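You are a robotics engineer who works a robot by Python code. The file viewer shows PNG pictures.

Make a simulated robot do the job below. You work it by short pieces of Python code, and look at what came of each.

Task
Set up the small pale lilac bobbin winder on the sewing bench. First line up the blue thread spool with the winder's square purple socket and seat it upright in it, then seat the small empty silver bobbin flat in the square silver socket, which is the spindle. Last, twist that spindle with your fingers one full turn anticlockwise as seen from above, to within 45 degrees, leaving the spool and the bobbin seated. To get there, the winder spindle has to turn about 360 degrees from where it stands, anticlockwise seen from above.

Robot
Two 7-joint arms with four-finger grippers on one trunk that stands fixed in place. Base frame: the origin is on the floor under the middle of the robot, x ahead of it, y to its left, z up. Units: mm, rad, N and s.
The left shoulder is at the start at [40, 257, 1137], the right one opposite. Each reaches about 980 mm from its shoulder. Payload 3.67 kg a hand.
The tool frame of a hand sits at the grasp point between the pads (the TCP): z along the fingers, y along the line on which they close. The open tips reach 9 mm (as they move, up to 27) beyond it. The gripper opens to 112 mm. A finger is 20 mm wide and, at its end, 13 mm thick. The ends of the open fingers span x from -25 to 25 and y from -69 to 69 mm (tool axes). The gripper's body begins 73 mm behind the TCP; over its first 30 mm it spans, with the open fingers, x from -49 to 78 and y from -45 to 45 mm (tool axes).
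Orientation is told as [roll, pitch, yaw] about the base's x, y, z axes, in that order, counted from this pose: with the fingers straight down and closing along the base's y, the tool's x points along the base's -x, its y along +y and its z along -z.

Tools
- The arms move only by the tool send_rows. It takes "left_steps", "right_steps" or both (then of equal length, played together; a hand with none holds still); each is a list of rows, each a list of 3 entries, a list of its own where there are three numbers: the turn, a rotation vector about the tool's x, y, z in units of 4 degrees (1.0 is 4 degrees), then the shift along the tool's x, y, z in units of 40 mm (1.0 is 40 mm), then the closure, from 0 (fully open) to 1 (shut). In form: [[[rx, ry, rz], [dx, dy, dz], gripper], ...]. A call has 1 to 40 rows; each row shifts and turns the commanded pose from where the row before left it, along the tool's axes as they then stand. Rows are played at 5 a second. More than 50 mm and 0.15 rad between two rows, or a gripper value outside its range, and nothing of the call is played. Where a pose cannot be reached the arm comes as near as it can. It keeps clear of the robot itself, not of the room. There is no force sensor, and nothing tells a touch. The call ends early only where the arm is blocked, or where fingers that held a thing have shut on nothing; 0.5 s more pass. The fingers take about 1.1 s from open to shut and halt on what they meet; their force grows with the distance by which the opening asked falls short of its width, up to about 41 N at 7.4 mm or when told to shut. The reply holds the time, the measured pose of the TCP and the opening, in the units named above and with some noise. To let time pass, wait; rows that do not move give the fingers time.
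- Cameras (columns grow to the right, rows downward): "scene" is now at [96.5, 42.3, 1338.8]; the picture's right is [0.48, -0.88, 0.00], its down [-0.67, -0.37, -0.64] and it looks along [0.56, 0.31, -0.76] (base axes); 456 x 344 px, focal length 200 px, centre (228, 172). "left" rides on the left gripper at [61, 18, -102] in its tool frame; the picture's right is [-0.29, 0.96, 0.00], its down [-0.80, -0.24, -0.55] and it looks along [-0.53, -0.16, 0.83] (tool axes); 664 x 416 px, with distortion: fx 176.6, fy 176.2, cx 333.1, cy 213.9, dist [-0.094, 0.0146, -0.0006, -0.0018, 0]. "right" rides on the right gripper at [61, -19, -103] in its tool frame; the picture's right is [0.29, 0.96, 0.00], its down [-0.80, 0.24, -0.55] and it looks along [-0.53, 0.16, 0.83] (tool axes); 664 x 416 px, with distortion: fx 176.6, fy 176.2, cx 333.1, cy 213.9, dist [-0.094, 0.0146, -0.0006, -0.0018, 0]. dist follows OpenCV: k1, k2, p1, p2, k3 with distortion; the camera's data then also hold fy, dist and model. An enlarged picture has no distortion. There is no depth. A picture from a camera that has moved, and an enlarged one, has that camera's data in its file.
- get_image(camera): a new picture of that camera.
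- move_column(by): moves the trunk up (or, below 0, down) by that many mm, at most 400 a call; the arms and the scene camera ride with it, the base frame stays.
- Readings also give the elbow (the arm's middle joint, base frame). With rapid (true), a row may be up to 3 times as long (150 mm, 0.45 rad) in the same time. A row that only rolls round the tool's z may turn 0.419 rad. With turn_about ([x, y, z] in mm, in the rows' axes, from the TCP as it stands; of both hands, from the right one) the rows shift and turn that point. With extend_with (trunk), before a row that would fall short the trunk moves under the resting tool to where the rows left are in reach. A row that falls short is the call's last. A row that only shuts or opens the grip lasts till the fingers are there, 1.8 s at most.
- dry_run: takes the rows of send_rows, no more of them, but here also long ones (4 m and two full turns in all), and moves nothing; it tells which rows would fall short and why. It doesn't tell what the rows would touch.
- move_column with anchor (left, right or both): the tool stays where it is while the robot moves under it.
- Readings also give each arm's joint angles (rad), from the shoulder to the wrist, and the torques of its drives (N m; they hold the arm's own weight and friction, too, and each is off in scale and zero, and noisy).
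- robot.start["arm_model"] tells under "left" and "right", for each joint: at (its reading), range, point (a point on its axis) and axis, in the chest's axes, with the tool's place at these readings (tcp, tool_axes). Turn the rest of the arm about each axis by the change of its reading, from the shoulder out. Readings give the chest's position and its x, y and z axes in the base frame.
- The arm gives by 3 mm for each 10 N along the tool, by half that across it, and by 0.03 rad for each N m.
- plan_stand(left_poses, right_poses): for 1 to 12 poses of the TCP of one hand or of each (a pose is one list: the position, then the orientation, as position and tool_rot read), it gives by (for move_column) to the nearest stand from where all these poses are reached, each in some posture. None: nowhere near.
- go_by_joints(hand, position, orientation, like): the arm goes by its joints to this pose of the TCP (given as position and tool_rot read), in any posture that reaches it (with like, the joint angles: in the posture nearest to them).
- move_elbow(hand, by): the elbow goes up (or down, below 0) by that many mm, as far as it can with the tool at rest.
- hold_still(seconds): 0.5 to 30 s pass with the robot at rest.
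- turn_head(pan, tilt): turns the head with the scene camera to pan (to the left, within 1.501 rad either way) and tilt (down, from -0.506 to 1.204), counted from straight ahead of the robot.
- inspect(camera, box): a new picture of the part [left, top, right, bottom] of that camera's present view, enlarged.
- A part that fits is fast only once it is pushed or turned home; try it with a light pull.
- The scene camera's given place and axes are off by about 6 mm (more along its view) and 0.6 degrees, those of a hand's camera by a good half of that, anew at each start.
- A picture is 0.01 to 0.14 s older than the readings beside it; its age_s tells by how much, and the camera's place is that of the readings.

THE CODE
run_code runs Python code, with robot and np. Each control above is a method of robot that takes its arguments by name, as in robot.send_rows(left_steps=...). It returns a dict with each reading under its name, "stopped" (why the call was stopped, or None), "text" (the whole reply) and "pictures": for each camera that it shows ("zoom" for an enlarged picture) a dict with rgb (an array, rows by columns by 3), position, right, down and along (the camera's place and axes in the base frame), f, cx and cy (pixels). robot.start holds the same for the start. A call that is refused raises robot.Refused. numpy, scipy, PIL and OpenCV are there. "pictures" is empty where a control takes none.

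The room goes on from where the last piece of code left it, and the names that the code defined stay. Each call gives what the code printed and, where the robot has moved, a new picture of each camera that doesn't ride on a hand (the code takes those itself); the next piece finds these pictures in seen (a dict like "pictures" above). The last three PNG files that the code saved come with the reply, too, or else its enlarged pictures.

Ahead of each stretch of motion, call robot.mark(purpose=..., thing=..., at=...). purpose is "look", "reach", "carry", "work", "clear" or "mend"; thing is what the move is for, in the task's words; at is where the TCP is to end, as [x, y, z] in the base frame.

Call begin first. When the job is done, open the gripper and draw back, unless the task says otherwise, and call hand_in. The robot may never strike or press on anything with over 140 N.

Request:
begin()

```text
The code runs in /workdir/runs/start0.
time_s: 0.0
left_position: [432.6, 544.4, 1097.1]
left_tool_rot: [0.001, 0.002, -0.001]
left_finger_gap: 112.2
left_joint angles: [0.339, 1.639, 0.063, 1.813, 1.737, -1.943, 0.264]
left_joint torques: [7.73, 21.7, 16.74, 0.83, -0.42, 0.09, -0.26]
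left_elbow: [62.3, 605.5, 1172.8]
right_position: [501.7, 79.3, 1042.8]
right_tool_rot: [-0.003, 0.003, 0.001]
right_finger_gap: 112.0
right_joint angles: [1.593, 0.192, -1.288, 1.562, -1.552, 1.855, -1.766]
right_joint torques: [21.48, 1.52, 10.47, 0.89, -0.05, -0.24, 0.13]
right_elbow: [392.3, -295.4, 1153.2]
trunk travel left (down, up): [-257.0, 257.0]
chest position: [3.6, 3.0, 1135.1]
chest axes: [[1.0, 0.0, -0.0041], [0.0, 1.0, -0.0025], [0.0041, 0.0025, 1.0]]
head pan, tilt: [0.503, 0.866]
at 0 s; pictures: scene
```

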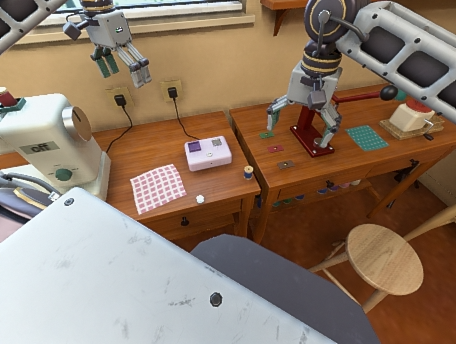

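```python
from PIL import Image
import json
print({k:(v if k not in('pictures',) else None) for k,v in robot.start.items()})
def save(p,name,scale=1):
    im=Image.fromarray(p['rgb'])
    if scale!=1: im=im.resize((int(im.width*scale),int(im.height*scale)),Image.LANCZOS)
    im.save(name)
def info(p): return {k:v for k,v in p.items() if k!='rgb'}
r=robot.inspect(camera='scene',box=[170,120,270,220])
z1=r['pictures']['zoom'];print(info(z1),z1['rgb'].shape);save(z1,'z1.png')
r=robot.get_image(camera='left');L0=r['pictures']['left'];save(L0,'l.png',1.5);print(info(L0))
r=robot.get_image(camera='right');R0=r['pictures']['right'];save(R0,'r.png',1.5);print(info(R0))
```

```text
{'stopped': None, 'text': 'time_s: 0.0\nleft_position: [432.6, 544.4, 1097.1]\nleft_tool_rot: [0.001, 0.002, -0.001]\nleft_finger_gap: 112.2\nleft_joint angles: [0.339, 1.639, 0.063, 1.813, 1.737, -1.943, 0.264]\nleft_joint torques: [7.73, 21.7, 16.74, 0.83, -0.42, 0.09, -0.26]\nleft_elbow: [62.3, 605.5, 1172.8]\nright_position: [501.7, 79.3, 1042.8]\nright_tool_rot: [-0.003, 0.003, 0.001]\nright_finger_gap: 112.0\nright_joint angles: [1.593, 0.192, -1.288, 1.562, -1.552, 1.855, -1.766]\nright_joint torques: [21.48, 1.52, 10.47, 0.89, -0.05, -0.24, 0.13]\nright_elbow: [392.3, -295.4, 1153.2]\ntrunk travel left (down, up): [-257.0, 257.0]\nchest position: [3.6, 3.0, 1135.1]\nchest axes: [[1.0, 0.0, -0.0041], [0.0, 1.0, -0.0025], [0.0041, 0.0025, 1.0]]\nhead pan, tilt: [0.503, 0.866]', 'time_s': 0.0, 'left_position': [432.6, 544.4, 1097.1], 'left_tool_rot': [0.001, 0.002, -0.001], 'left_finger_gap': 112.2, 'left_joint angles': [0.339, 1.639, 0.063, 1.813, 1.737, -1.943, 0.264], 'left_joint torques': [7.73, 21.7, 16.74, 0.83, -0.42, 0.09, -0.26], 'left_elbow': [62.3, 605.5, 1172.8], 'right_position': [501.7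, 79.3, 1042.8], 'right_tool_rot': [-0.003, 0.003, 0.001], 'right_finger_gap': 112.0, 'right_joint angles': [1.593, 0.192, -1.288, 1.562, -1.552, 1.855, -1.766], 'right_joint torques': [21.48, 1.52, 10.47, 0.89, -0.05, -0.24, 0.13], 'right_elbow': [392.3, -295.4, 1153.2], 'trunk travel left (down, up)': [-257.0, 257.0], 'chest position': [3.6, 3.0, 1135.1], 'chest axes': [[1.0, 0.0, -0.0041], [0.0, 1.0, -0.0025], [0.0041, 0.0025, 1.0]], 'head pan, tilt': [0.503, 0.866], 'pictures': None, 'arm_model': {'left': {'at': [0.33929, 1.63869, 0.06336, 1.8127, 1.73608, -1.94185, 0.26354], 'range': [[-1.15192, 2.96706], [-0.40143, 2.56563], [-2.56563, 2.56563], [0.03491, 2.51327], [-2.86234, 2.86234], [-2.00713, 2.00713], [-3.00197, 3.00197]], 'point': [[35.4, 178.3, 1.5], [35.4, 253.8, 1.7], [33.0, 358.9, 8.7], [57.1, 604.2, 37.8], [178.2, 604.3, 90.0], [422.0, 538.0, 189.9], [422.3, 538.2, 134.9]], 'axis': [[0.0, -1.0, -0.0025], [0.9416, -0.0008, 0.3366], [0.0229, -0.9975, -0.0663], [0.3947, 0.07, -0.9161], [-0.8973, 0.2441, -0.3679], [-0.2601, -0.9656, -0.0062], [-0.0071, -0.0045, 1.0]], 'slides': [False, False, False, False, False, False, False], 'tcp': [423.5, 539.0, -31.6], 'tool_axes': [[-1.0, -0.0004, -0.0071], [-0.0005, 1.0, 0.0045], [0.0071, 0.0045, -1.0]]}, 'right': {'at': [1.59436, 0.19268, -1.28893, 1.56172, -1.5523, 1.85528, -1.76697], 'range': [[-1.15192, 2.96706], [-0.40143, 2.56563], [-2.56563, 2.56563], [0.03491, 2.51327], [-2.86234, 2.86234], [-2.00713, 2.00713], [-3.00197, 3.00197]], 'point': [[35.4, -183.9, 0.6], [35.4, -259.3, 0.4], [138.9, -279.5, 3.2], [385.9, -296.2, 19.0], [441.3, -182.4, 56.3], [491.6, 73.0, 133.9], [491.9, 73.2, 78.9]], 'axis': [[0.0, -1.0, -0.0025], [0.0275, 0.0024, -0.9996], [0.9811, -0.1916, 0.0266], [-0.0797, -0.2754, 0.958], [0.1851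, 0.9403, 0.2857], [-0.9808, 0.1949, -0.0062], [0.0071, 0.0039, -1.0]], 'slides': [False, False, False, False, False, False, False], 'tcp': [493.1, 73.9, -87.6], 'tool_axes': [[-1.0, -0.0001, -0.0071], [-0.0001, 1.0, 0.0039], [0.0071, 0.0039, -1.0]]}}}
{'position': array([  96.5,   42.3, 1338.8]), 'right': array([ 4.815e-01, -8.764e-01,  2.000e-04]), 'down': array([-0.6702, -0.3684, -0.6443]), 'along': array([ 0.5648,  0.3101, -0.7648]), 'f': 689.2, 'cx': 255.5, 'cy': 178.9, 'age_s': 0.034} (344, 456, 3)
{'position': array([ 369.5,  563.3, 1199.5]), 'right': array([ 0.2887,  0.9574, -0.0014]), 'down': array([ 0.7978, -0.2397,  0.5532]), 'along': array([ 0.5294, -0.1608, -0.8331]), 'f': 176.6, 'cx': 333.1, 'cy': 213.9, 'fy': 176.2, 'dist': array([-0.094 ,  0.0146, -0.0006, -0.0018,  0.    ]), 'model': 'radial', 'age_s': 0.036}
{'position': array([ 440.4,   61.1, 1144.4]), 'right': array([-2.878e-01,  9.577e-01, -7.000e-04]), 'down': array([0.7983, 0.2403, 0.5523]), 'along': array([ 0.5291,  0.1584, -0.8337]), 'f': 176.6, 'cx': 333.1, 'cy': 213.9, 'fy': 176.2, 'dist': array([-0.094 ,  0.0146, -0.0006, -0.0018,  0.    ]), 'model': 'radial', 'age_s': 0.018}
at 0 s; pictures: z1.png, l.png, r.png
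```

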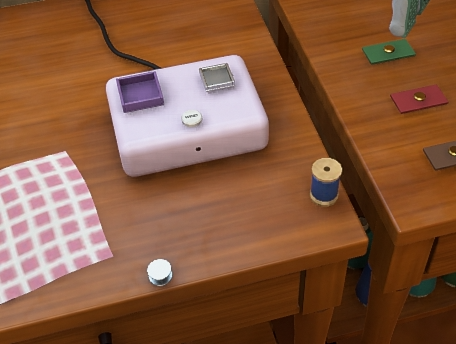

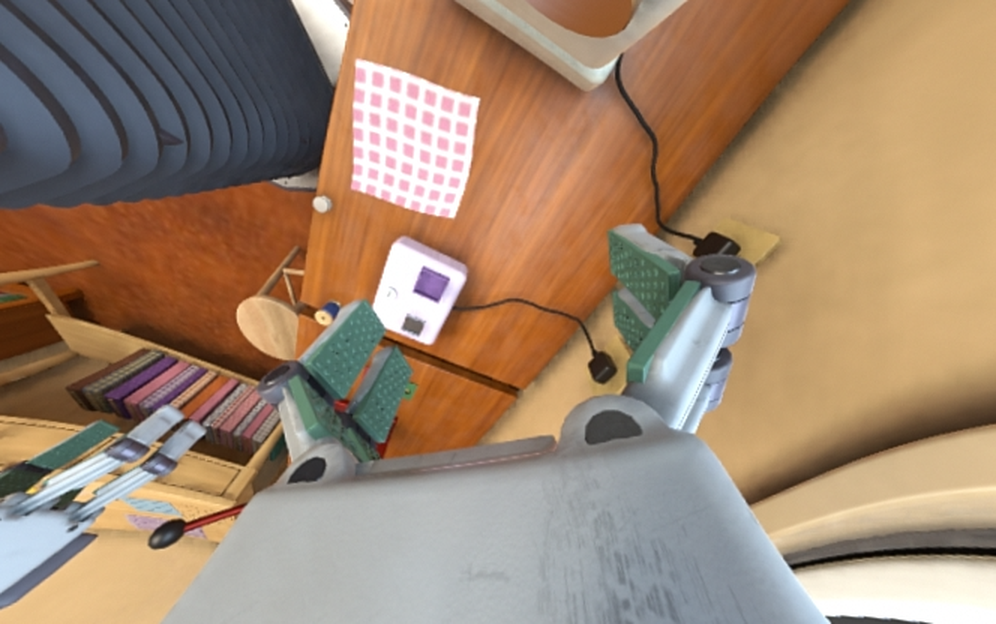

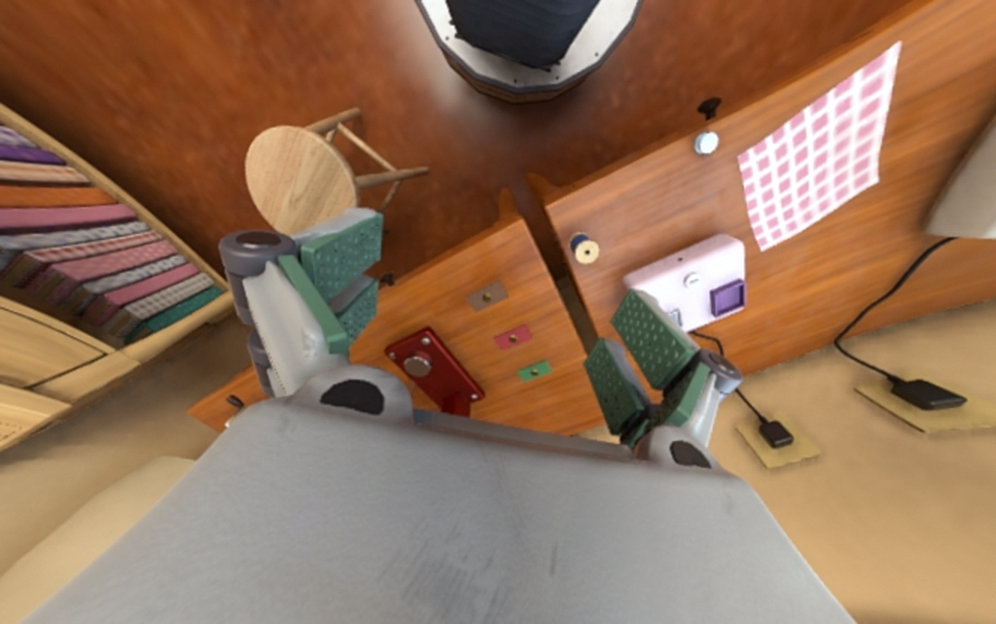

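```python
def zoom(cam,box,name=None,scale=2):
    p=robot.inspect(camera=cam,box=box)['pictures']['zoom']
    if name: save(p,name,scale)
    return p
zs_w=zoom('scene',[180,132,240,177],'a.png')
zs_s=zoom('scene',[228,158,268,188],'b.png')
zs_b=zoom('scene',[180,184,220,214],'c.png')
for p in (zs_w,zs_s,zs_b): print(info(p),p['rgb'].shape)
```

```text
{'position': array([  96.5,   42.3, 1338.8]), 'right': array([ 4.815e-01, -8.764e-01,  2.000e-04]), 'down': array([-0.6702, -0.3684, -0.6443]), 'along': array([ 0.5648,  0.3101, -0.7648]), 'f': 1522.7, 'cx': 364.8, 'cy': 305.0, 'age_s': 0.034} (344, 456, 3)
{'position': array([  96.5,   42.3, 1338.8]), 'right': array([ 4.815e-01, -8.764e-01,  2.000e-04]), 'down': array([-0.6702, -0.3684, -0.6443]), 'along': array([ 0.5648,  0.3101, -0.7648]), 'f': 2284.1, 'cx': 0.0, 'cy': 160.6, 'age_s': 0.034} (344, 456, 3)
{'position': array([  96.5,   42.3, 1338.8]), 'right': array([ 4.815e-01, -8.764e-01,  2.000e-04]), 'down': array([-0.6702, -0.3684, -0.6443]), 'along': array([ 0.5648,  0.3101, -0.7648]), 'f': 2284.1, 'cx': 547.2, 'cy': -135.8, 'age_s': 0.034} (344, 456, 3)
at 0 s; pictures: a.png, b.png, c.png
```

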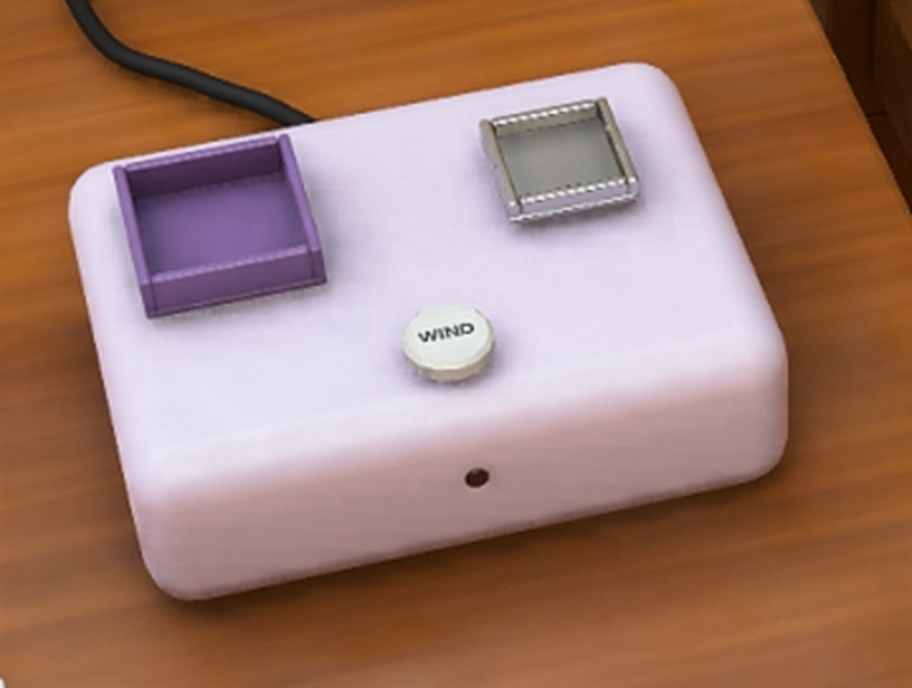

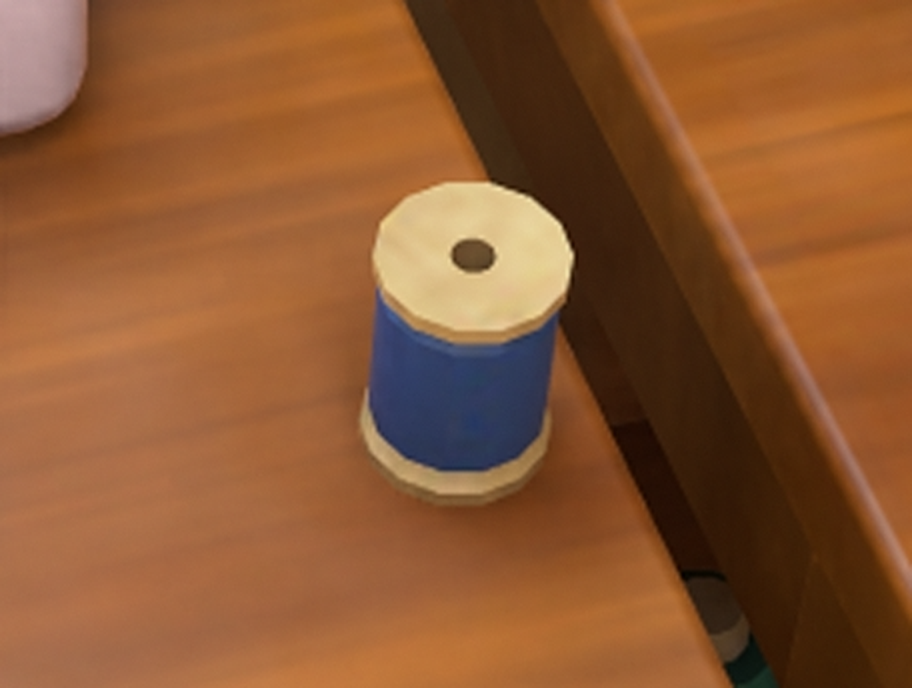

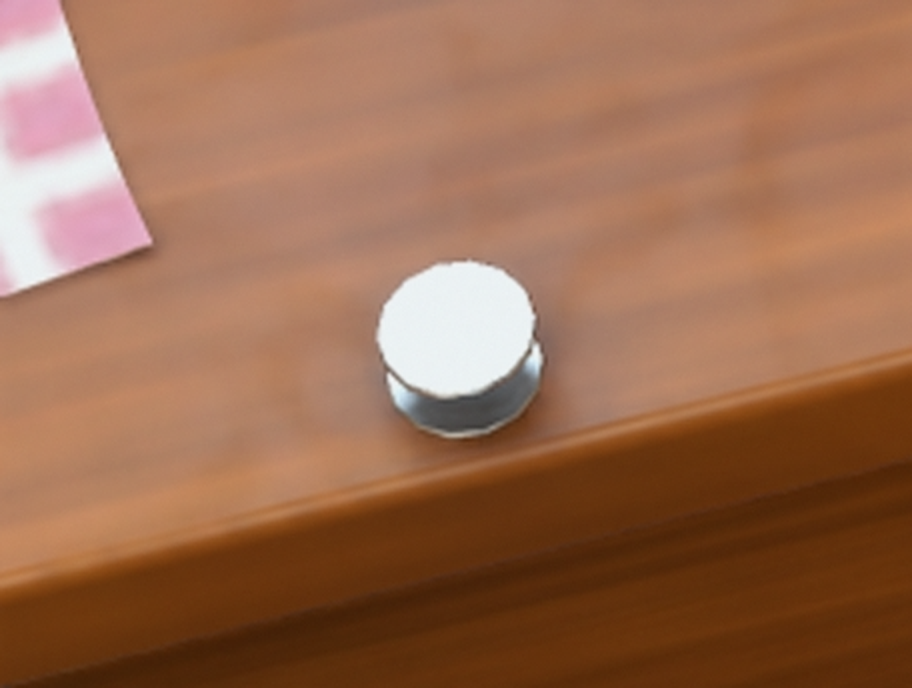

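```python
zl_w=zoom('left',[235,152,335,232],'a.png',1.5)
zr_w=zoom('right',[410,150,510,230],'b.png',1.5)
zr_s=zoom('right',[360,145,420,185],'c.png',1.5)
for p in (zl_w,zr_w,zr_s): print(info(p),p['rgb'].shape)
```

```text
{'position': array([ 369.5,  563.3, 1199.5]), 'right': array([ 0.2887,  0.9574, -0.0014]), 'down': array([ 0.7978, -0.2397,  0.5532]), 'along': array([ 0.5294, -0.1608, -0.8331]), 'f': 881.5, 'cx': 581.1, 'cy': 321.3, 'age_s': 0.036} (415, 664, 3)
{'position': array([ 440.4,   61.1, 1144.4]), 'right': array([-2.878e-01,  9.577e-01, -7.000e-04]), 'down': array([0.7983, 0.2403, 0.5523]), 'along': array([ 0.5291,  0.1584, -0.8337]), 'f': 817.6, 'cx': -310.5, 'cy': 331.4, 'age_s': 0.018} (415, 664, 3)
{'position': array([ 440.4,   61.1, 1144.4]), 'right': array([-2.878e-01,  9.577e-01, -7.000e-04]), 'down': array([0.7983, 0.2403, 0.5523]), 'along': array([ 0.5291,  0.1584, -0.8337]), 'f': 1712.4, 'cx': -238.2, 'cy': 696.7, 'age_s': 0.018} (415, 664, 3)
at 0 s; pictures: a.png, b.png, c.png
```

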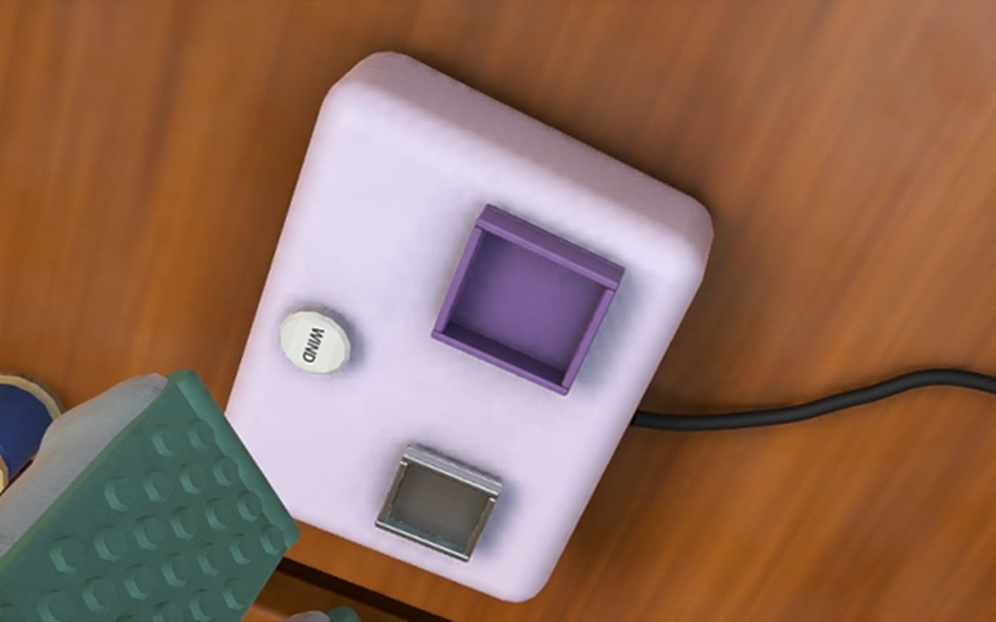

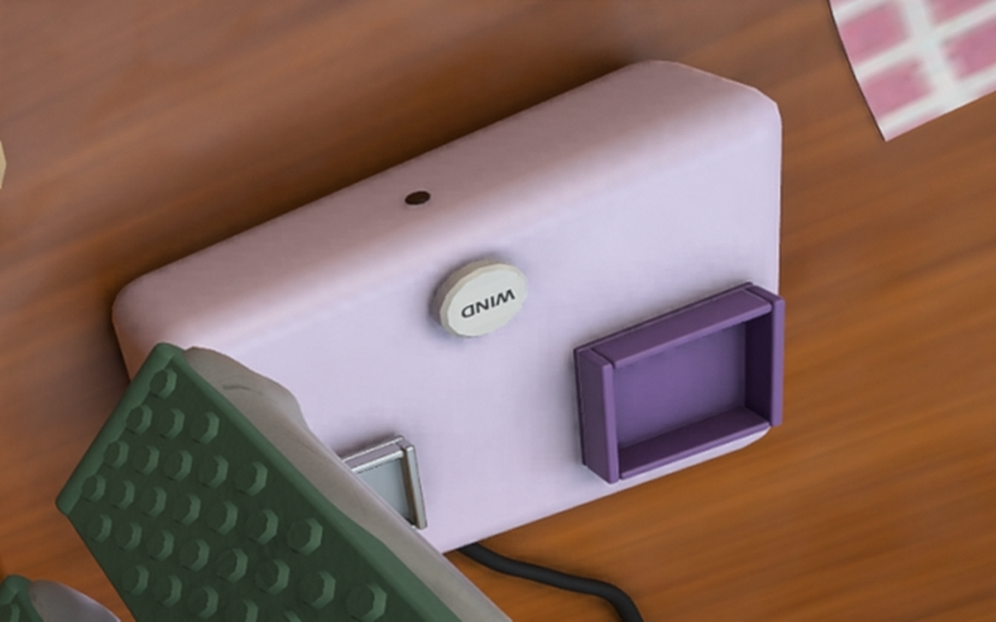

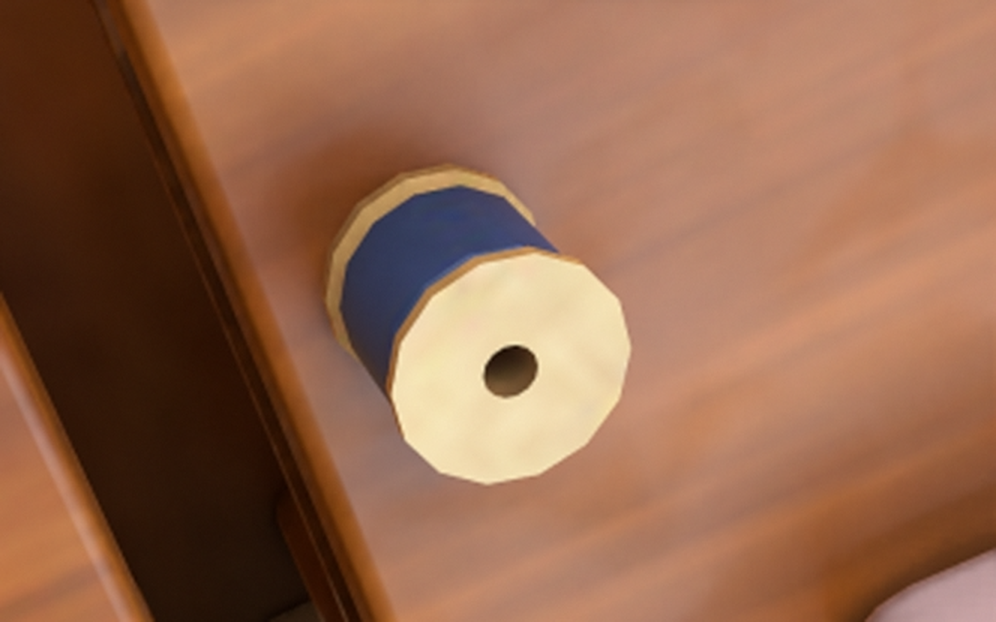

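```python
zl_b=zoom('left',[190,120,240,152],'a.png',1.5)
zr_b=zoom('right',[445,78,497,112],'b.png',1.5)
zl_s=zoom('left',[192,192,244,226],'c.png',1.5)
for p in (zl_b,zr_b,zl_s): print(info(p),p['rgb'].shape)
```

```text
{'position': array([ 369.5,  563.3, 1199.5]), 'right': array([ 0.2887,  0.9574, -0.0014]), 'down': array([ 0.7978, -0.2397,  0.5532]), 'along': array([ 0.5294, -0.1608, -0.8331]), 'f': 1838.8, 'cx': 1643.9, 'cy': 1075.7, 'age_s': 0.036} (415, 664, 3)
{'position': array([ 440.4,   61.1, 1144.4]), 'right': array([-2.878e-01,  9.577e-01, -7.000e-04]), 'down': array([0.7983, 0.2403, 0.5523]), 'along': array([ 0.5291,  0.1584, -0.8337]), 'f': 1581.0, 'cx': -1055.2, 'cy': 1398.6, 'age_s': 0.018} (415, 664, 3)
{'position': array([ 369.5,  563.3, 1199.5]), 'right': array([ 0.2887,  0.9574, -0.0014]), 'down': array([ 0.7978, -0.2397,  0.5532]), 'along': array([ 0.5294, -0.1608, -0.8331]), 'f': 1838.8, 'cx': 1583.9, 'cy': 260.4, 'age_s': 0.036} (415, 664, 3)
at 0 s; pictures: a.png, b.png, c.png
```

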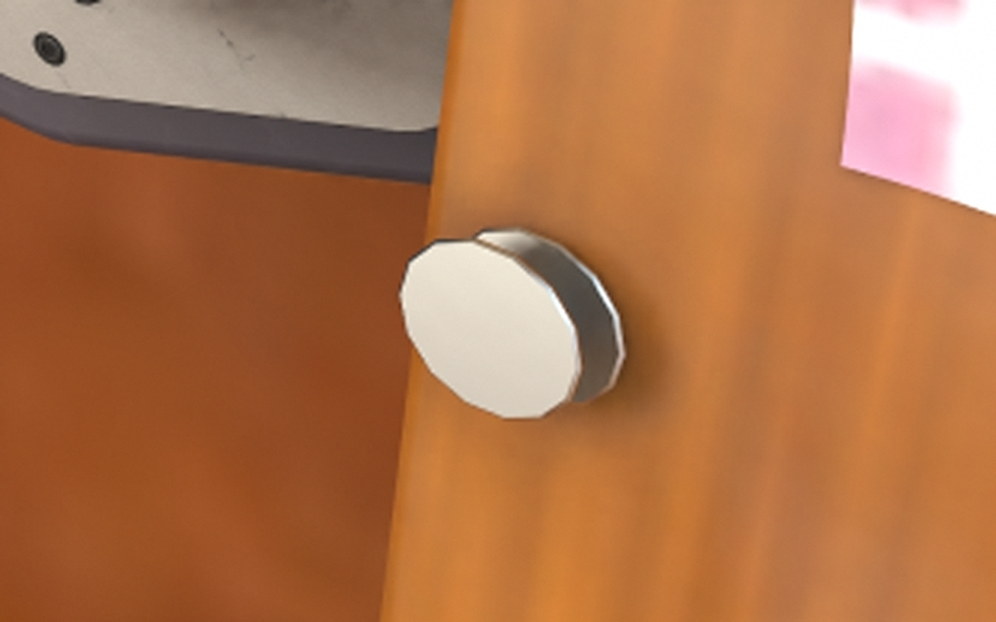

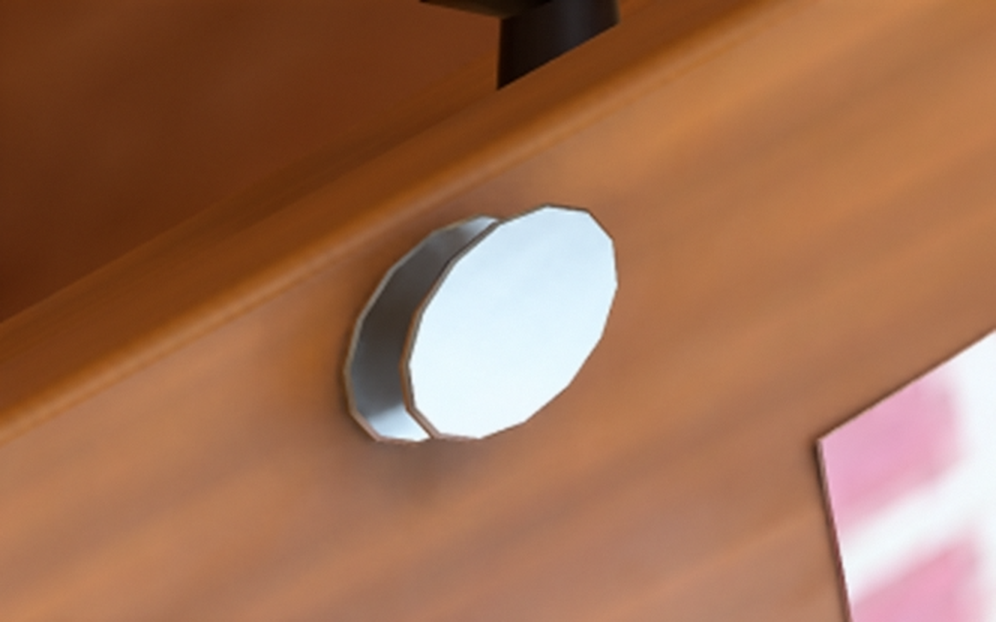

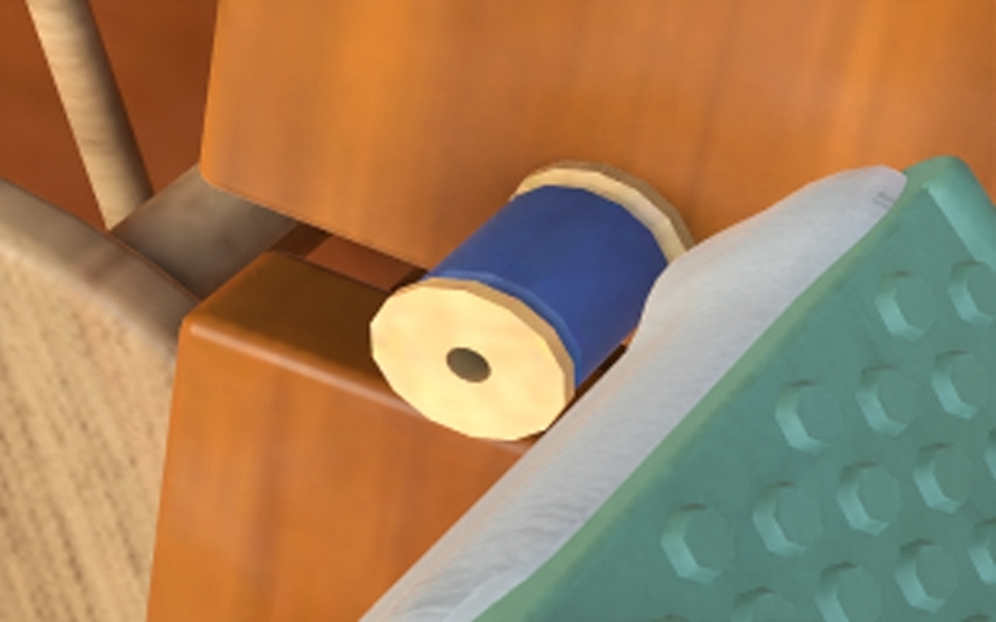

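```python
from scipy.spatial.transform import Rotation as Rot
from scipy.optimize import least_squares
np.set_printoptions(precision=2,suppress=True)
def ray(p,u,v,s=1):
    u=u/s;v=v/s
    d=p['right']*(u-p['cx'])/p['f']+p['down']*(v-p['cy'])/p['f']+p['along']
    return np.array(p['position'],float),d/np.linalg.norm(d)
def tri(rays):
    A=np.zeros((3,3));b=np.zeros(3)
    for o,d in rays:
        M=np.eye(3)-np.outer(d,d);A+=M;b+=M@o
    x=np.linalg.solve(A,b)
    return x,np.array([np.linalg.norm(np.cross(x-o,d)) for o,d in rays])
def onz(p,u,v,z,s=1):
    o,d=ray(p,u,v,s);return o+d*(z-o[2])/d[2]
def proj(p,X,s=1):
    q=np.array(X,float)-p['position']
    z=q@p['along']
    return np.stack([(q@p['right']/z*p['f']+p['cx'])*s,(q@p['down']/z*p['f']+p['cy'])*s],-1)
obs={
'P_bl':[('s',zs_w,113,166,2),('l',zl_w,617,288,1.5),('r',zr_w,781,424,1.5)],
'P_br':[('s',zs_w,289,134,2),('l',zl_w,567,395,1.5),('r',zr_w,612,484,1.5)],
'P_fr':[('s',zs_w,320,249,2),('l',zl_w,431,335,1.5),('r',zr_w,602,366,1.5)],
'P_fl':[('s',zs_w,141,284,2),('l',zl_w,476,220,1.5),('r',zr_w,784,297,1.5)],
'S_bl':[('s',zs_w,480,120,2),('l',zl_w,499,494,1.5),('r',zr_w,426,526,1.5)],
'S_br':[('s',zs_w,606,97,2),('l',zl_w,469,561,1.5)],
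'S_fr':[('s',zs_w,638,181,2),('l',zl_w,375,524,1.5)],
'S_fl':[('s',zs_w,509,207,2),('l',zl_w,404,458,1.5),('r',zr_w,413,445,1.5)],
'wind':[('s',zs_w,446,333,2),('l',zl_w,312,345,1.5),('r',zr_w,487,303,1.5)],
'spool':[('s',zs_s,473,256,2),('l',zl_s,468,365,1.5),('r',zr_s,511,371,1.5)],
'bob':[('s',zs_b,456,328,2),('l',zl_b,490,329,1.5),('r',zr_b,513,323,1.5)],
'cloth':[('s',zs_b,152,244,2),('l',zl_b,842,165,1.5),('r',zr_b,819,441,1.5)],
'led':[('s',zs_w,477,477,2),('r',zr_w,417,198,1.5)],
}
for k,v in obs.items():
    print(k,*tri([ray(*o[1:]) for o in v]))
# bundle adjust with camera priors
names=list(obs)
def corr(p,c):
    R=Rot.from_rotvec(c[3:]).as_matrix()
    q=dict(p);q['position']=p['position']+c[:3]
    for k in('right','down','along'):q[k]=R@p[k]
    return q
def res(x):
    C={'s':x[0:6],'l':x[6:12],'r':x[12:18]}
    out=[]
    for k,(sp,sr) in {'s':(4,.006),'l':(2,.0035),'r':(2,.0035)}.items():
        out+=list(C[k][:3]/sp)+list(C[k][3:]/sr)
    for i,n in enumerate(names):
        X=x[18+3*i:21+3*i]
        for c,p,u,v,s in obs[n]:
            q=corr(p,C[c]);e=(proj(q,X,s)-[u,v])/s/p['f']*((X-q['position'])@q['along'])
            out+=list(e/0.4)
    return np.array(out)
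x0=np.concatenate([np.zeros(18)]+[tri([ray(*o[1:]) for o in obs[n]])[0] for n in names])
sol=least_squares(res,x0,x_scale='jac')
print(sol.cost);print(sol.x[:18].reshape(3,6)*[1,1,1,57,57,57])
PT={n:sol.x[18+3*i:21+3*i] for i,n in enumerate(names)}
for n in names:print(n,PT[n])
C0={'s':sol.x[0:6],'l':sol.x[6:12],'r':sol.x[12:18]}
for a in 'PS':
    c=[PT[a+'_'+k] for k in('bl','br','fr','fl')]
    print(a,np.mean(c,0),[ (round(np.linalg.norm(c[i]-c[i-1]),1),round(np.degrees(np.arctan2(*(c[i]-c[i-1])[[1,0]])),1)) for i in range(4)])
```

```text
P_bl [507.48 441.69 847.46] [4.11 2.1  2.88]
P_br [537.55 412.16 846.52] [4.9  2.58 3.08]
P_fr [506.97 381.84 846.53] [4.36 2.48 2.52]
P_fl [476.88 411.4  847.31] [4.3  2.35 2.84]
S_bl [566.67 374.86 843.63] [4.28 2.22 2.61]
S_br [592.69 351.77 840.06] [2.92 2.92]
S_fr [569.1  329.03 840.73] [2.86 2.86]
S_fl [544.16 352.26 843.72] [3.67 1.73 2.79]
wind [501.26 343.38 842.08] [4.1  2.35 2.37]
spool [514.27 195.86 827.77] [4.07 2.39 2.11]
bob [353.11 289.25 797.99] [4.68 3.18 2.28]
cloth [349.19 340.72 787.58] [4.71 3.08 2.4 ]
led [482.11 319.95 826.33] [0.16 0.16]
13.328593330436888
[[-2.83 -1.02  1.31  0.43  0.29  0.03]
 [-0.33 -0.81 -0.38 -0.06 -0.1   0.08]
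 [ 1.04  1.07  0.05 -0.07  0.02 -0.14]]
P_bl [506.77 443.2  847.83]
P_br [536.74 413.63 846.93]
P_fr [506.31 383.35 846.72]
P_fl [476.2 413.  847.6]
S_bl [565.96 376.24 843.83]
S_br [588.75 353.95 842.98]
S_fr [565.53 331.3  843.34]
S_fl [543.44 353.71 843.9 ]
wind [500.61 344.92 842.17]
spool [513.61 197.32 827.5 ]
bob [352.29 291.06 797.77]
cloth [348.36 342.55 787.5 ]
led [485.18 329.27 815.75]
P [506.5  413.3  847.27] [(np.float64(43.0), np.float64(44.6)), (np.float64(42.1), np.float64(-44.6)), (np.float64(42.9), np.float64(-135.1)), (np.float64(42.3), np.float64(135.4))]
S [565.92 353.8  843.52] [(np.float64(31.9), np.float64(45.0)), (np.float64(31.9), np.float64(-44.4)), (np.float64(32.4), np.float64(-135.7)), (np.float64(31.5), np.float64(134.6))]
at 0 s; pictures: none, as the robot has not moved
```

```python
cs=lambda p:corr(p,C0['s']);cl=lambda p:corr(p,C0['l']);cr=lambda p:corr(p,C0['r'])
# spool top outline
pts=[(389,394),(400,340),(430,292),(476,260),(535,251),(584,265),(620,299),(632,347),(621,397),(589,444),(540,475),(489,485),(440,473),(404,441)]
P=np.array([onz(cr(zr_s),u,v,PT['spool'][2],1.5) for u,v in pts]);c=P.mean(0);print(c,np.linalg.norm(P-c,axis=1),np.degrees(np.arctan2(*(P-c)[:,[1,0]].T)))
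pts=[(500,224),(548,207),(587,211),(613,240),(618,285),(602,336),(570,385),(527,421),(481,439),(440,433),(414,403),(409,362),(425,310),(458,261)]
P=np.array([onz(cr(zr_b),u,v,PT['bob'][2],1.5) for u,v in pts]);c=P.mean(0);print(c,np.linalg.norm(P-c,axis=1),np.degrees(np.arctan2(*(P-c)[:,[1,0]].T)))
zs_S=zoom('scene',[206,134,228,150],'a.png',2)
zl_S=zoom('left',[258,204,294,228],'b.png',1.5)
zr_P=zoom('right',[465,180,505,215],'c.png',1.5)
```

```text
[513.56 197.1  827.5 ] [15.11 15.03 15.4  15.44 14.96 14.8  14.95 14.98 15.05 15.27 15.19 15.14
 15.03 15.06] [ -61.67  -88.31 -113.42 -137.24 -164.31  170.13  143.8   118.11   93.35
   67.49   41.44   16.81   -9.24  -35.52]
[352.36 291.09 797.77] [11.   10.82 10.93 10.94 11.01 11.02 11.17 11.15 11.15 11.08 11.07 11.12
 11.   10.92] [-130.32 -156.76  178.5   151.77  125.82  100.65   75.27   50.16   24.46
   -2.64  -30.49  -54.52  -80.22 -105.75]
at 0 s; pictures: a.png, b.png, c.png
```

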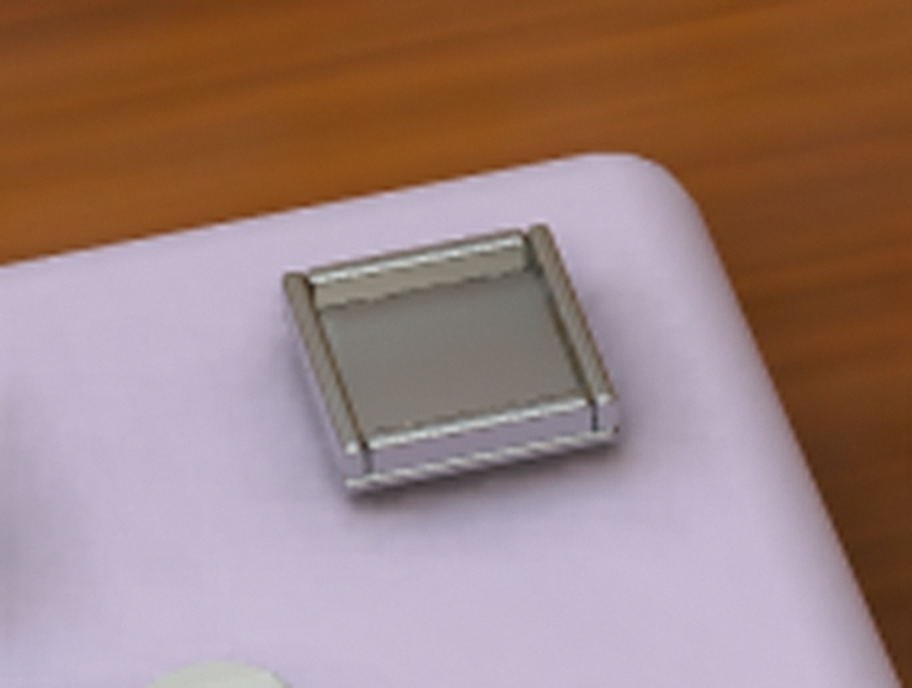

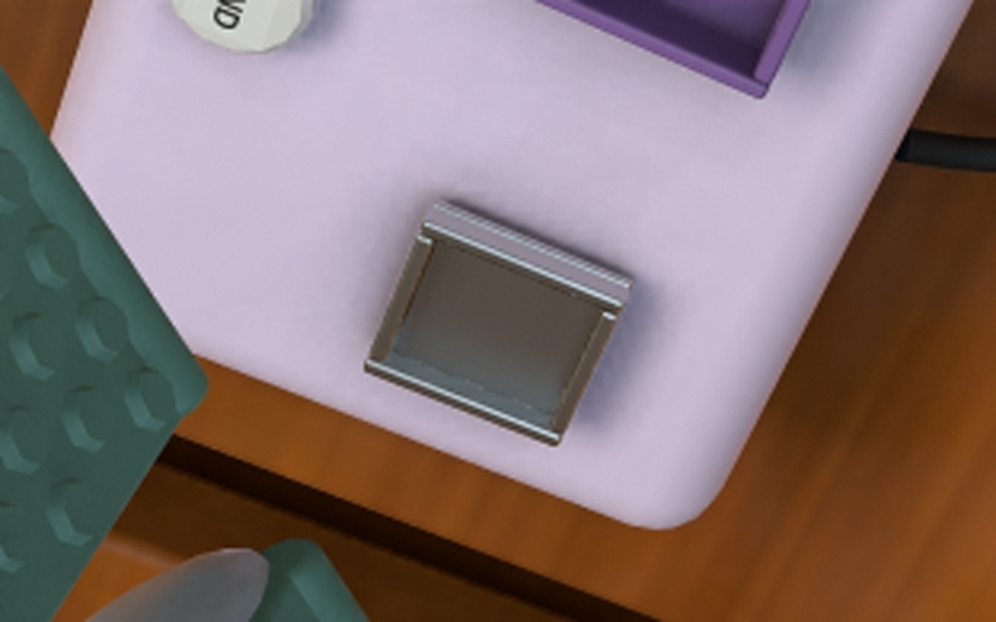

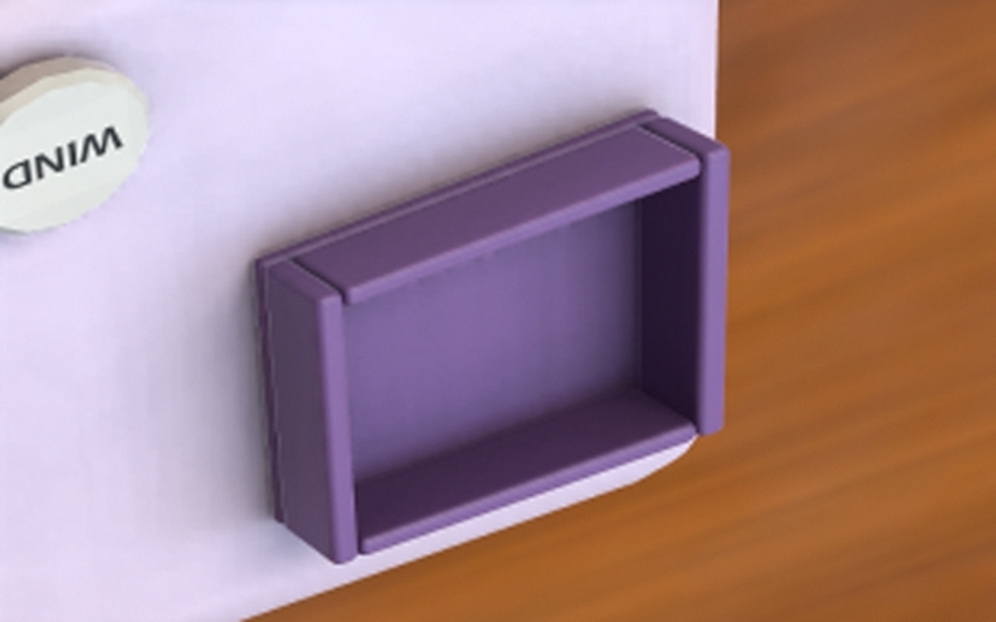

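```python
def zat(p,u,v,xy,s):
    o,d=ray(p,u,v,s);t=((np.array(xy[:2])-o[:2])@d[:2])/(d[:2]@d[:2]);X=o+t*d
    return X[2],np.linalg.norm(X[:2]-xy[:2])
p=cr(zr_P)
ibl=onz(p,696,428,847.3,1.5);ifl=onz(p,702,172,847.3,1.5);ifr=onz(p,346,305,847.3,1.5);ibr=onz(p,358,543,847.3,1.5)
print(ibl,ifl,ifr,ibr,np.linalg.norm(ibl-ifl),np.linalg.norm(ifr-ifl))
print('floor',zat(p,640,388,ibl,1.5)); ofr=onz(p,320,297,847.3,1.5);print('base',zat(p,256,261,ofr,1.5),zat(p,265,268,ofr,1.5))
p=cs(zs_S)
o=[onz(p,*uv,843.5,2) for uv in[(283,273),(546,222),(619,398),(342,455)]];print(np.array(o),np.mean(o,0))
i=[onz(p,*uv,843.5,2) for uv in[(311,281),(529,240),(590,393),(363,438)]];print(np.array(i),[np.linalg.norm(i[k]-i[k-1]) for k in range(4)])
print('floor',zat(p,318,311,i[0],2),zat(p,532,270,i[1],2),'base',zat(p,347,494,o[3],2),zat(p,620,440,o[2],2))
# spool bottom, bobbin bottom
c=PT['spool'];a=np.radians(-164.3);print('spool bottom',zat(cr(zr_s),449,163,c[:2]+15.1*np.array([np.cos(a),np.sin(a)]),1.5))
c=PT['bob'];a=np.radians(-30.5);print('bob bottom',zat(cr(zr_b),349,412,c[:2]+11*np.array([np.cos(a),np.sin(a)]),1.5))

# kinematics
AM=robot.start['arm_model']
R0m=np.array([[-1,0,0],[0,1,0],[0,0,-1.]]).T
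def Rt(rpy): return Rot.from_euler('xyz',rpy).as_matrix()@R0m
def rpy_of(R): return Rot.from_matrix(R@R0m.T).as_euler('xyz')
def fk(h,q,st):
    m=AM[h];T=np.eye(4);pts=[]
    for j in range(7):
        a=np.array(m['axis'][j]);a/=np.linalg.norm(a);p=np.array(m['point'][j])
        pts.append(T[:3,:3]@p+T[:3,3])
        R=Rot.from_rotvec(a*(q[j]-m['at'][j])).as_matrix();M=np.eye(4);M[:3,:3]=R;M[:3,3]=p-R@p;T=T@M
    Cc=np.array(st['chest axes']).T;cp=np.array(st['chest position'])
    return cp+Cc@(T[:3,:3]@m['tcp']+T[:3,3]),Cc@T[:3,:3]@np.array(m['tool_axes']).T,(Cc@np.array(pts).T).T+cp
st=robot.start
for h in('left','right'):
    p,R,pts=fk(h,st[h+'_joint angles'],st);print(p,rpy_of(R));print(pts)
```

```text
[507.76 440.97 847.3 ] [479.91 413.39 847.3 ] [506.15 386.62 847.3 ] [533.58 413.6  847.3 ] 39.19259110312574 37.47766482453013
floor (np.float64(838.152613602135), np.float64(0.6119977001309982))
base (np.float64(836.9270089569611), np.float64(0.4387064326708506)) (np.float64(838.6386377667811), np.float64(0.551058939356352))
[[566.49 376.58 843.5 ]
 [588.93 354.01 843.5 ]
 [566.3  331.06 843.5 ]
 [543.   354.08 843.5 ]] [566.18 353.93 843.5 ]
[[566.84 372.94 843.5 ]
 [585.2  354.15 843.5 ]
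 [565.46 334.43 843.5 ]
 [546.57 353.46 843.5 ]] [np.float64(28.111787361895825), np.float64(26.27323557389112), np.float64(27.896893406099696), np.float64(26.81806102691944)]
floor (np.float64(838.8422836339951), np.float64(0.5061635318222601)) (np.float64(838.8868211602341), np.float64(0.16059799191883375)) base (np.float64(837.4749986099451), np.float64(0.1856490639385894)) (np.float64(837.0421668974641), np.float64(0.08683427696271749))
spool bottom (np.float64(786.5301888997617), np.float64(0.13152781214851889))
bob bottom (np.float64(786.602003195434), np.float64(0.6216351838336605))
[ 426.6   541.77 1100.23] [ 0. -0.  0.]
[[  39.01  181.3  1136.01]
 [  39.01  256.8  1136.02]
 [  36.63  361.92 1142.8 ]
 [  60.83  607.29 1171.24]
 [ 182.18  607.48 1222.86]
 [ 426.45  541.35 1321.74]
 [ 426.41  541.41 1266.74]]
[ 495.86   77.18 1045.05] [ 0. -0.  0.]
[[  39.   -180.9  1136.01]
 [  39.   -256.3  1136.  ]
 [ 142.53 -276.42 1138.29]
 [ 389.62 -292.92 1152.81]
 [ 445.11 -179.01 1189.64]
 [ 495.56   76.57 1266.56]
 [ 495.56   76.7  1211.56]]
at 0 s; pictures: none, as the robot has not moved
```

```python
zg1=zoom('scene',[55,0,175,92],'a.png',2)
zg2=zoom('scene',[245,40,385,155],'b.png',2)
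zg3=zoom('left',[150,120,520,340],'c.png',1.5)
```

```text
at 0 s; pictures: a.png, b.png, c.png
```

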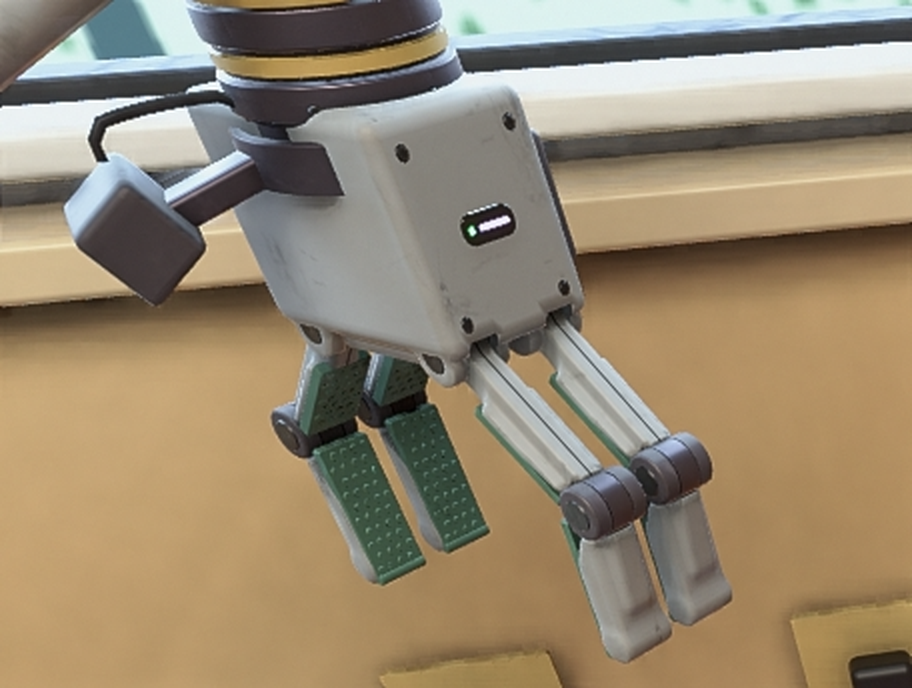

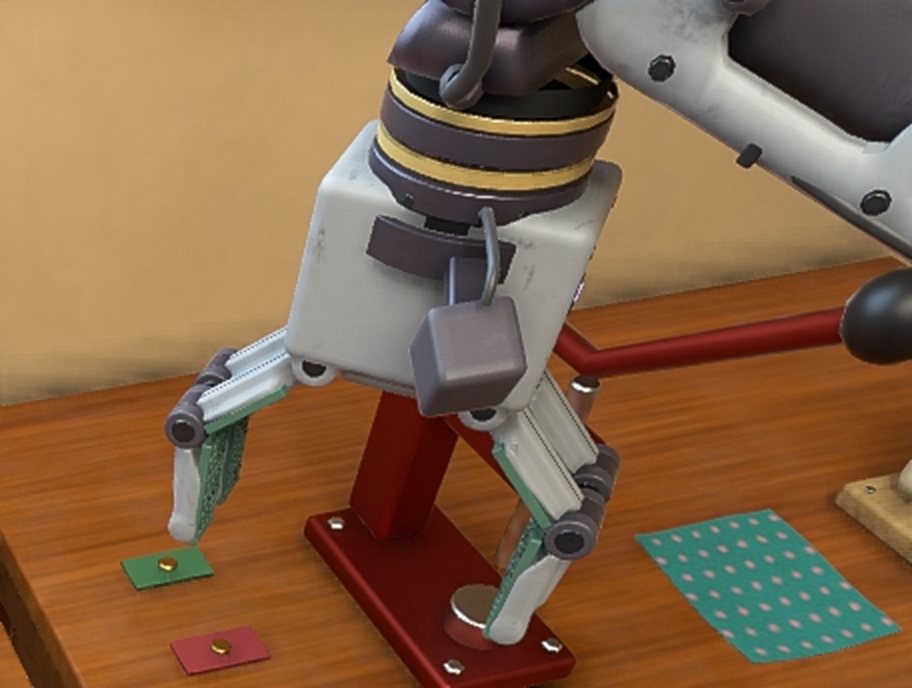

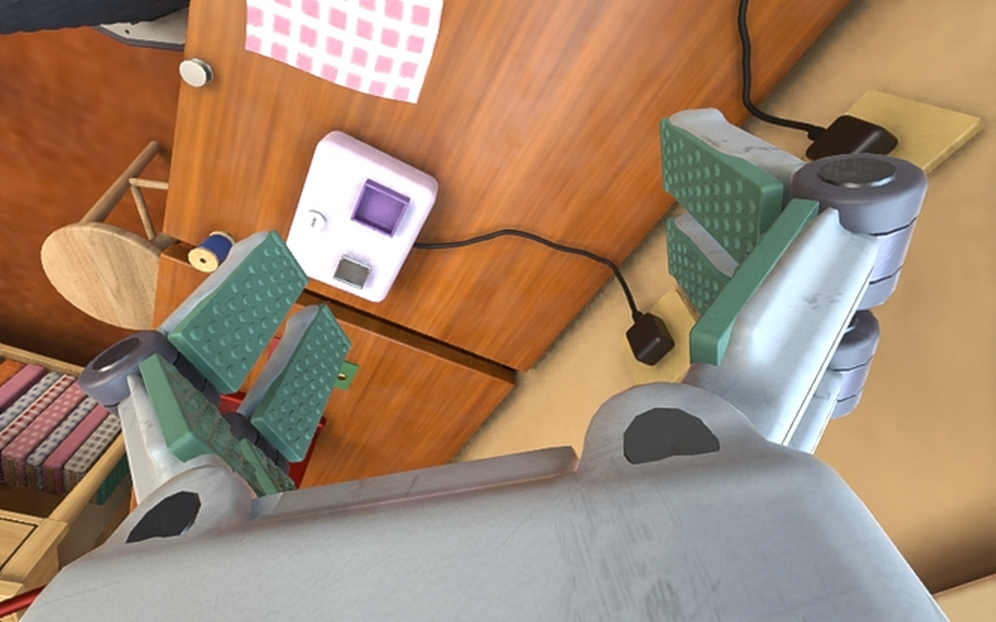

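```python
def totool(p,st,h='left'):
    R=Rt(st[h+'_tool_rot']);t=np.array(st[h+'_position'])
    q=dict(p);q['position']=R.T@(p['position']-t)
    for k in('right','down','along'):q[k]=R.T@p[k]
    return q
def onax(p,u,v,ax,val,s=1):
    o,d=ray(p,u,v,s);return o+d*(val-o[ax])/d[ax]
g=totool(zg3,st);print(info(g))
for uv in[(275,230),(307,282),(324,304),(351,343)]:print(onax(g,*uv,1,-56,1.5))
for uv in[(660,122),(665,190),(667,222),(670,272)]:print(onax(g,*uv,1,56,1.5))
for x in(24,26,28,30):
    print(x,[onax(g,*uv,0,x,1.5) for uv in[(670,435),(165,516),(858,170),(115,355)]])
# scene view of left tips
gs=totool(cs(zg1),st)
for uv in[(381,586),(425,566),(447,554),(490,535)]:print('scene',onax(gs,*uv,1,56,2))

def rows_from(p0,Rr,poses):
    """poses: list of (pos,R,grip)"""
    out=[];p=np.array(p0,float);R=Rr
    for q,Q,gr in poses:
        q=np.array(q,float)
        out.append([list(map(float,Rot.from_matrix(R.T@Q).as_rotvec()/np.radians(4))),list(map(float,R.T@(q-p)/40)),float(gr)])
        p,R=q,Q
    return out
Y=lambda deg:Rt([0,0,np.radians(deg)])
for yaw in(0,-45,-90):
    rows=rows_from(st['left_position'],Rt(st['left_tool_rot']),[([490,300,930],Y(yaw),.5),([513,197,880],Y(yaw),.5),([513,197,830],Y(yaw),.5)])
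    print(yaw,robot.dry_run(left_steps=rows)['text'])
```

```text
{'position': array([  63.32,   18.94, -102.25]), 'right': array([-0.29,  0.96,  0.  ]), 'down': array([-0.8 , -0.24, -0.56]), 'along': array([-0.53, -0.16,  0.83]), 'f': 273.8, 'cx': 324.6, 'cy': 176.4, 'age_s': 0.036}
[ 26.08 -56.     1.31]
[  7.64 -56.     0.2 ]
[ -2.27 -56.     1.14]
[-20.87 -56.     1.58]
[20.51 56.   14.56]
[-0.37 56.   14.03]
[-11.79  56.    14.09]
[-32.16  56.    14.31]
24 [array([ 24.  ,  25.57, -78.33]), array([ 24.  , -33.47, -77.94]), array([ 24.  ,  68.07, -40.04]), array([ 24.  , -76.34, -39.83])]
26 [array([ 26.  ,  25.23, -79.55]), array([ 26.  , -30.81, -79.17]), array([ 26.  ,  65.57, -43.21]), array([ 26.  , -71.49, -43.01])]
28 [array([ 28.  ,  24.9 , -80.76]), array([ 28.  , -28.14, -80.41]), array([ 28.  ,  63.07, -46.37]), array([ 28.  , -66.64, -46.18])]
30 [array([ 30.  ,  24.56, -81.98]), array([ 30.  , -25.48, -81.65]), array([ 30.  ,  60.57, -49.54]), array([ 30.  , -61.8 , -49.36])]
scene [22.64 56.    7.8 ]
scene [ 3.17 56.    8.33]
scene [-7.21 56.    7.99]
scene [-27.36  56.     8.69]
0 every row is in reach
-45 every row is in reach
-90 every row is in reach
at 0 s; pictures: scene
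```

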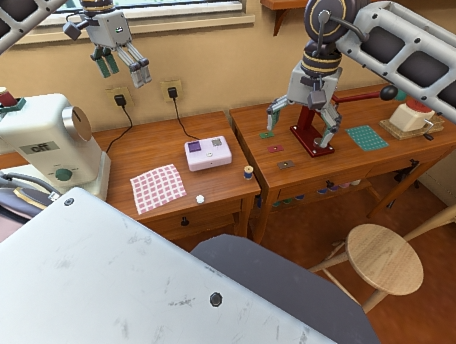

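```python
zf1=zoom('left',[205,190,305,265],'a.png',1.5)
zf2=zoom('left',[370,140,480,225],'b.png',1.5)
zf3=zoom('scene',[88,40,158,92],'c.png',2)
```

```text
at 0 s; pictures: a.png, b.png, c.png
```

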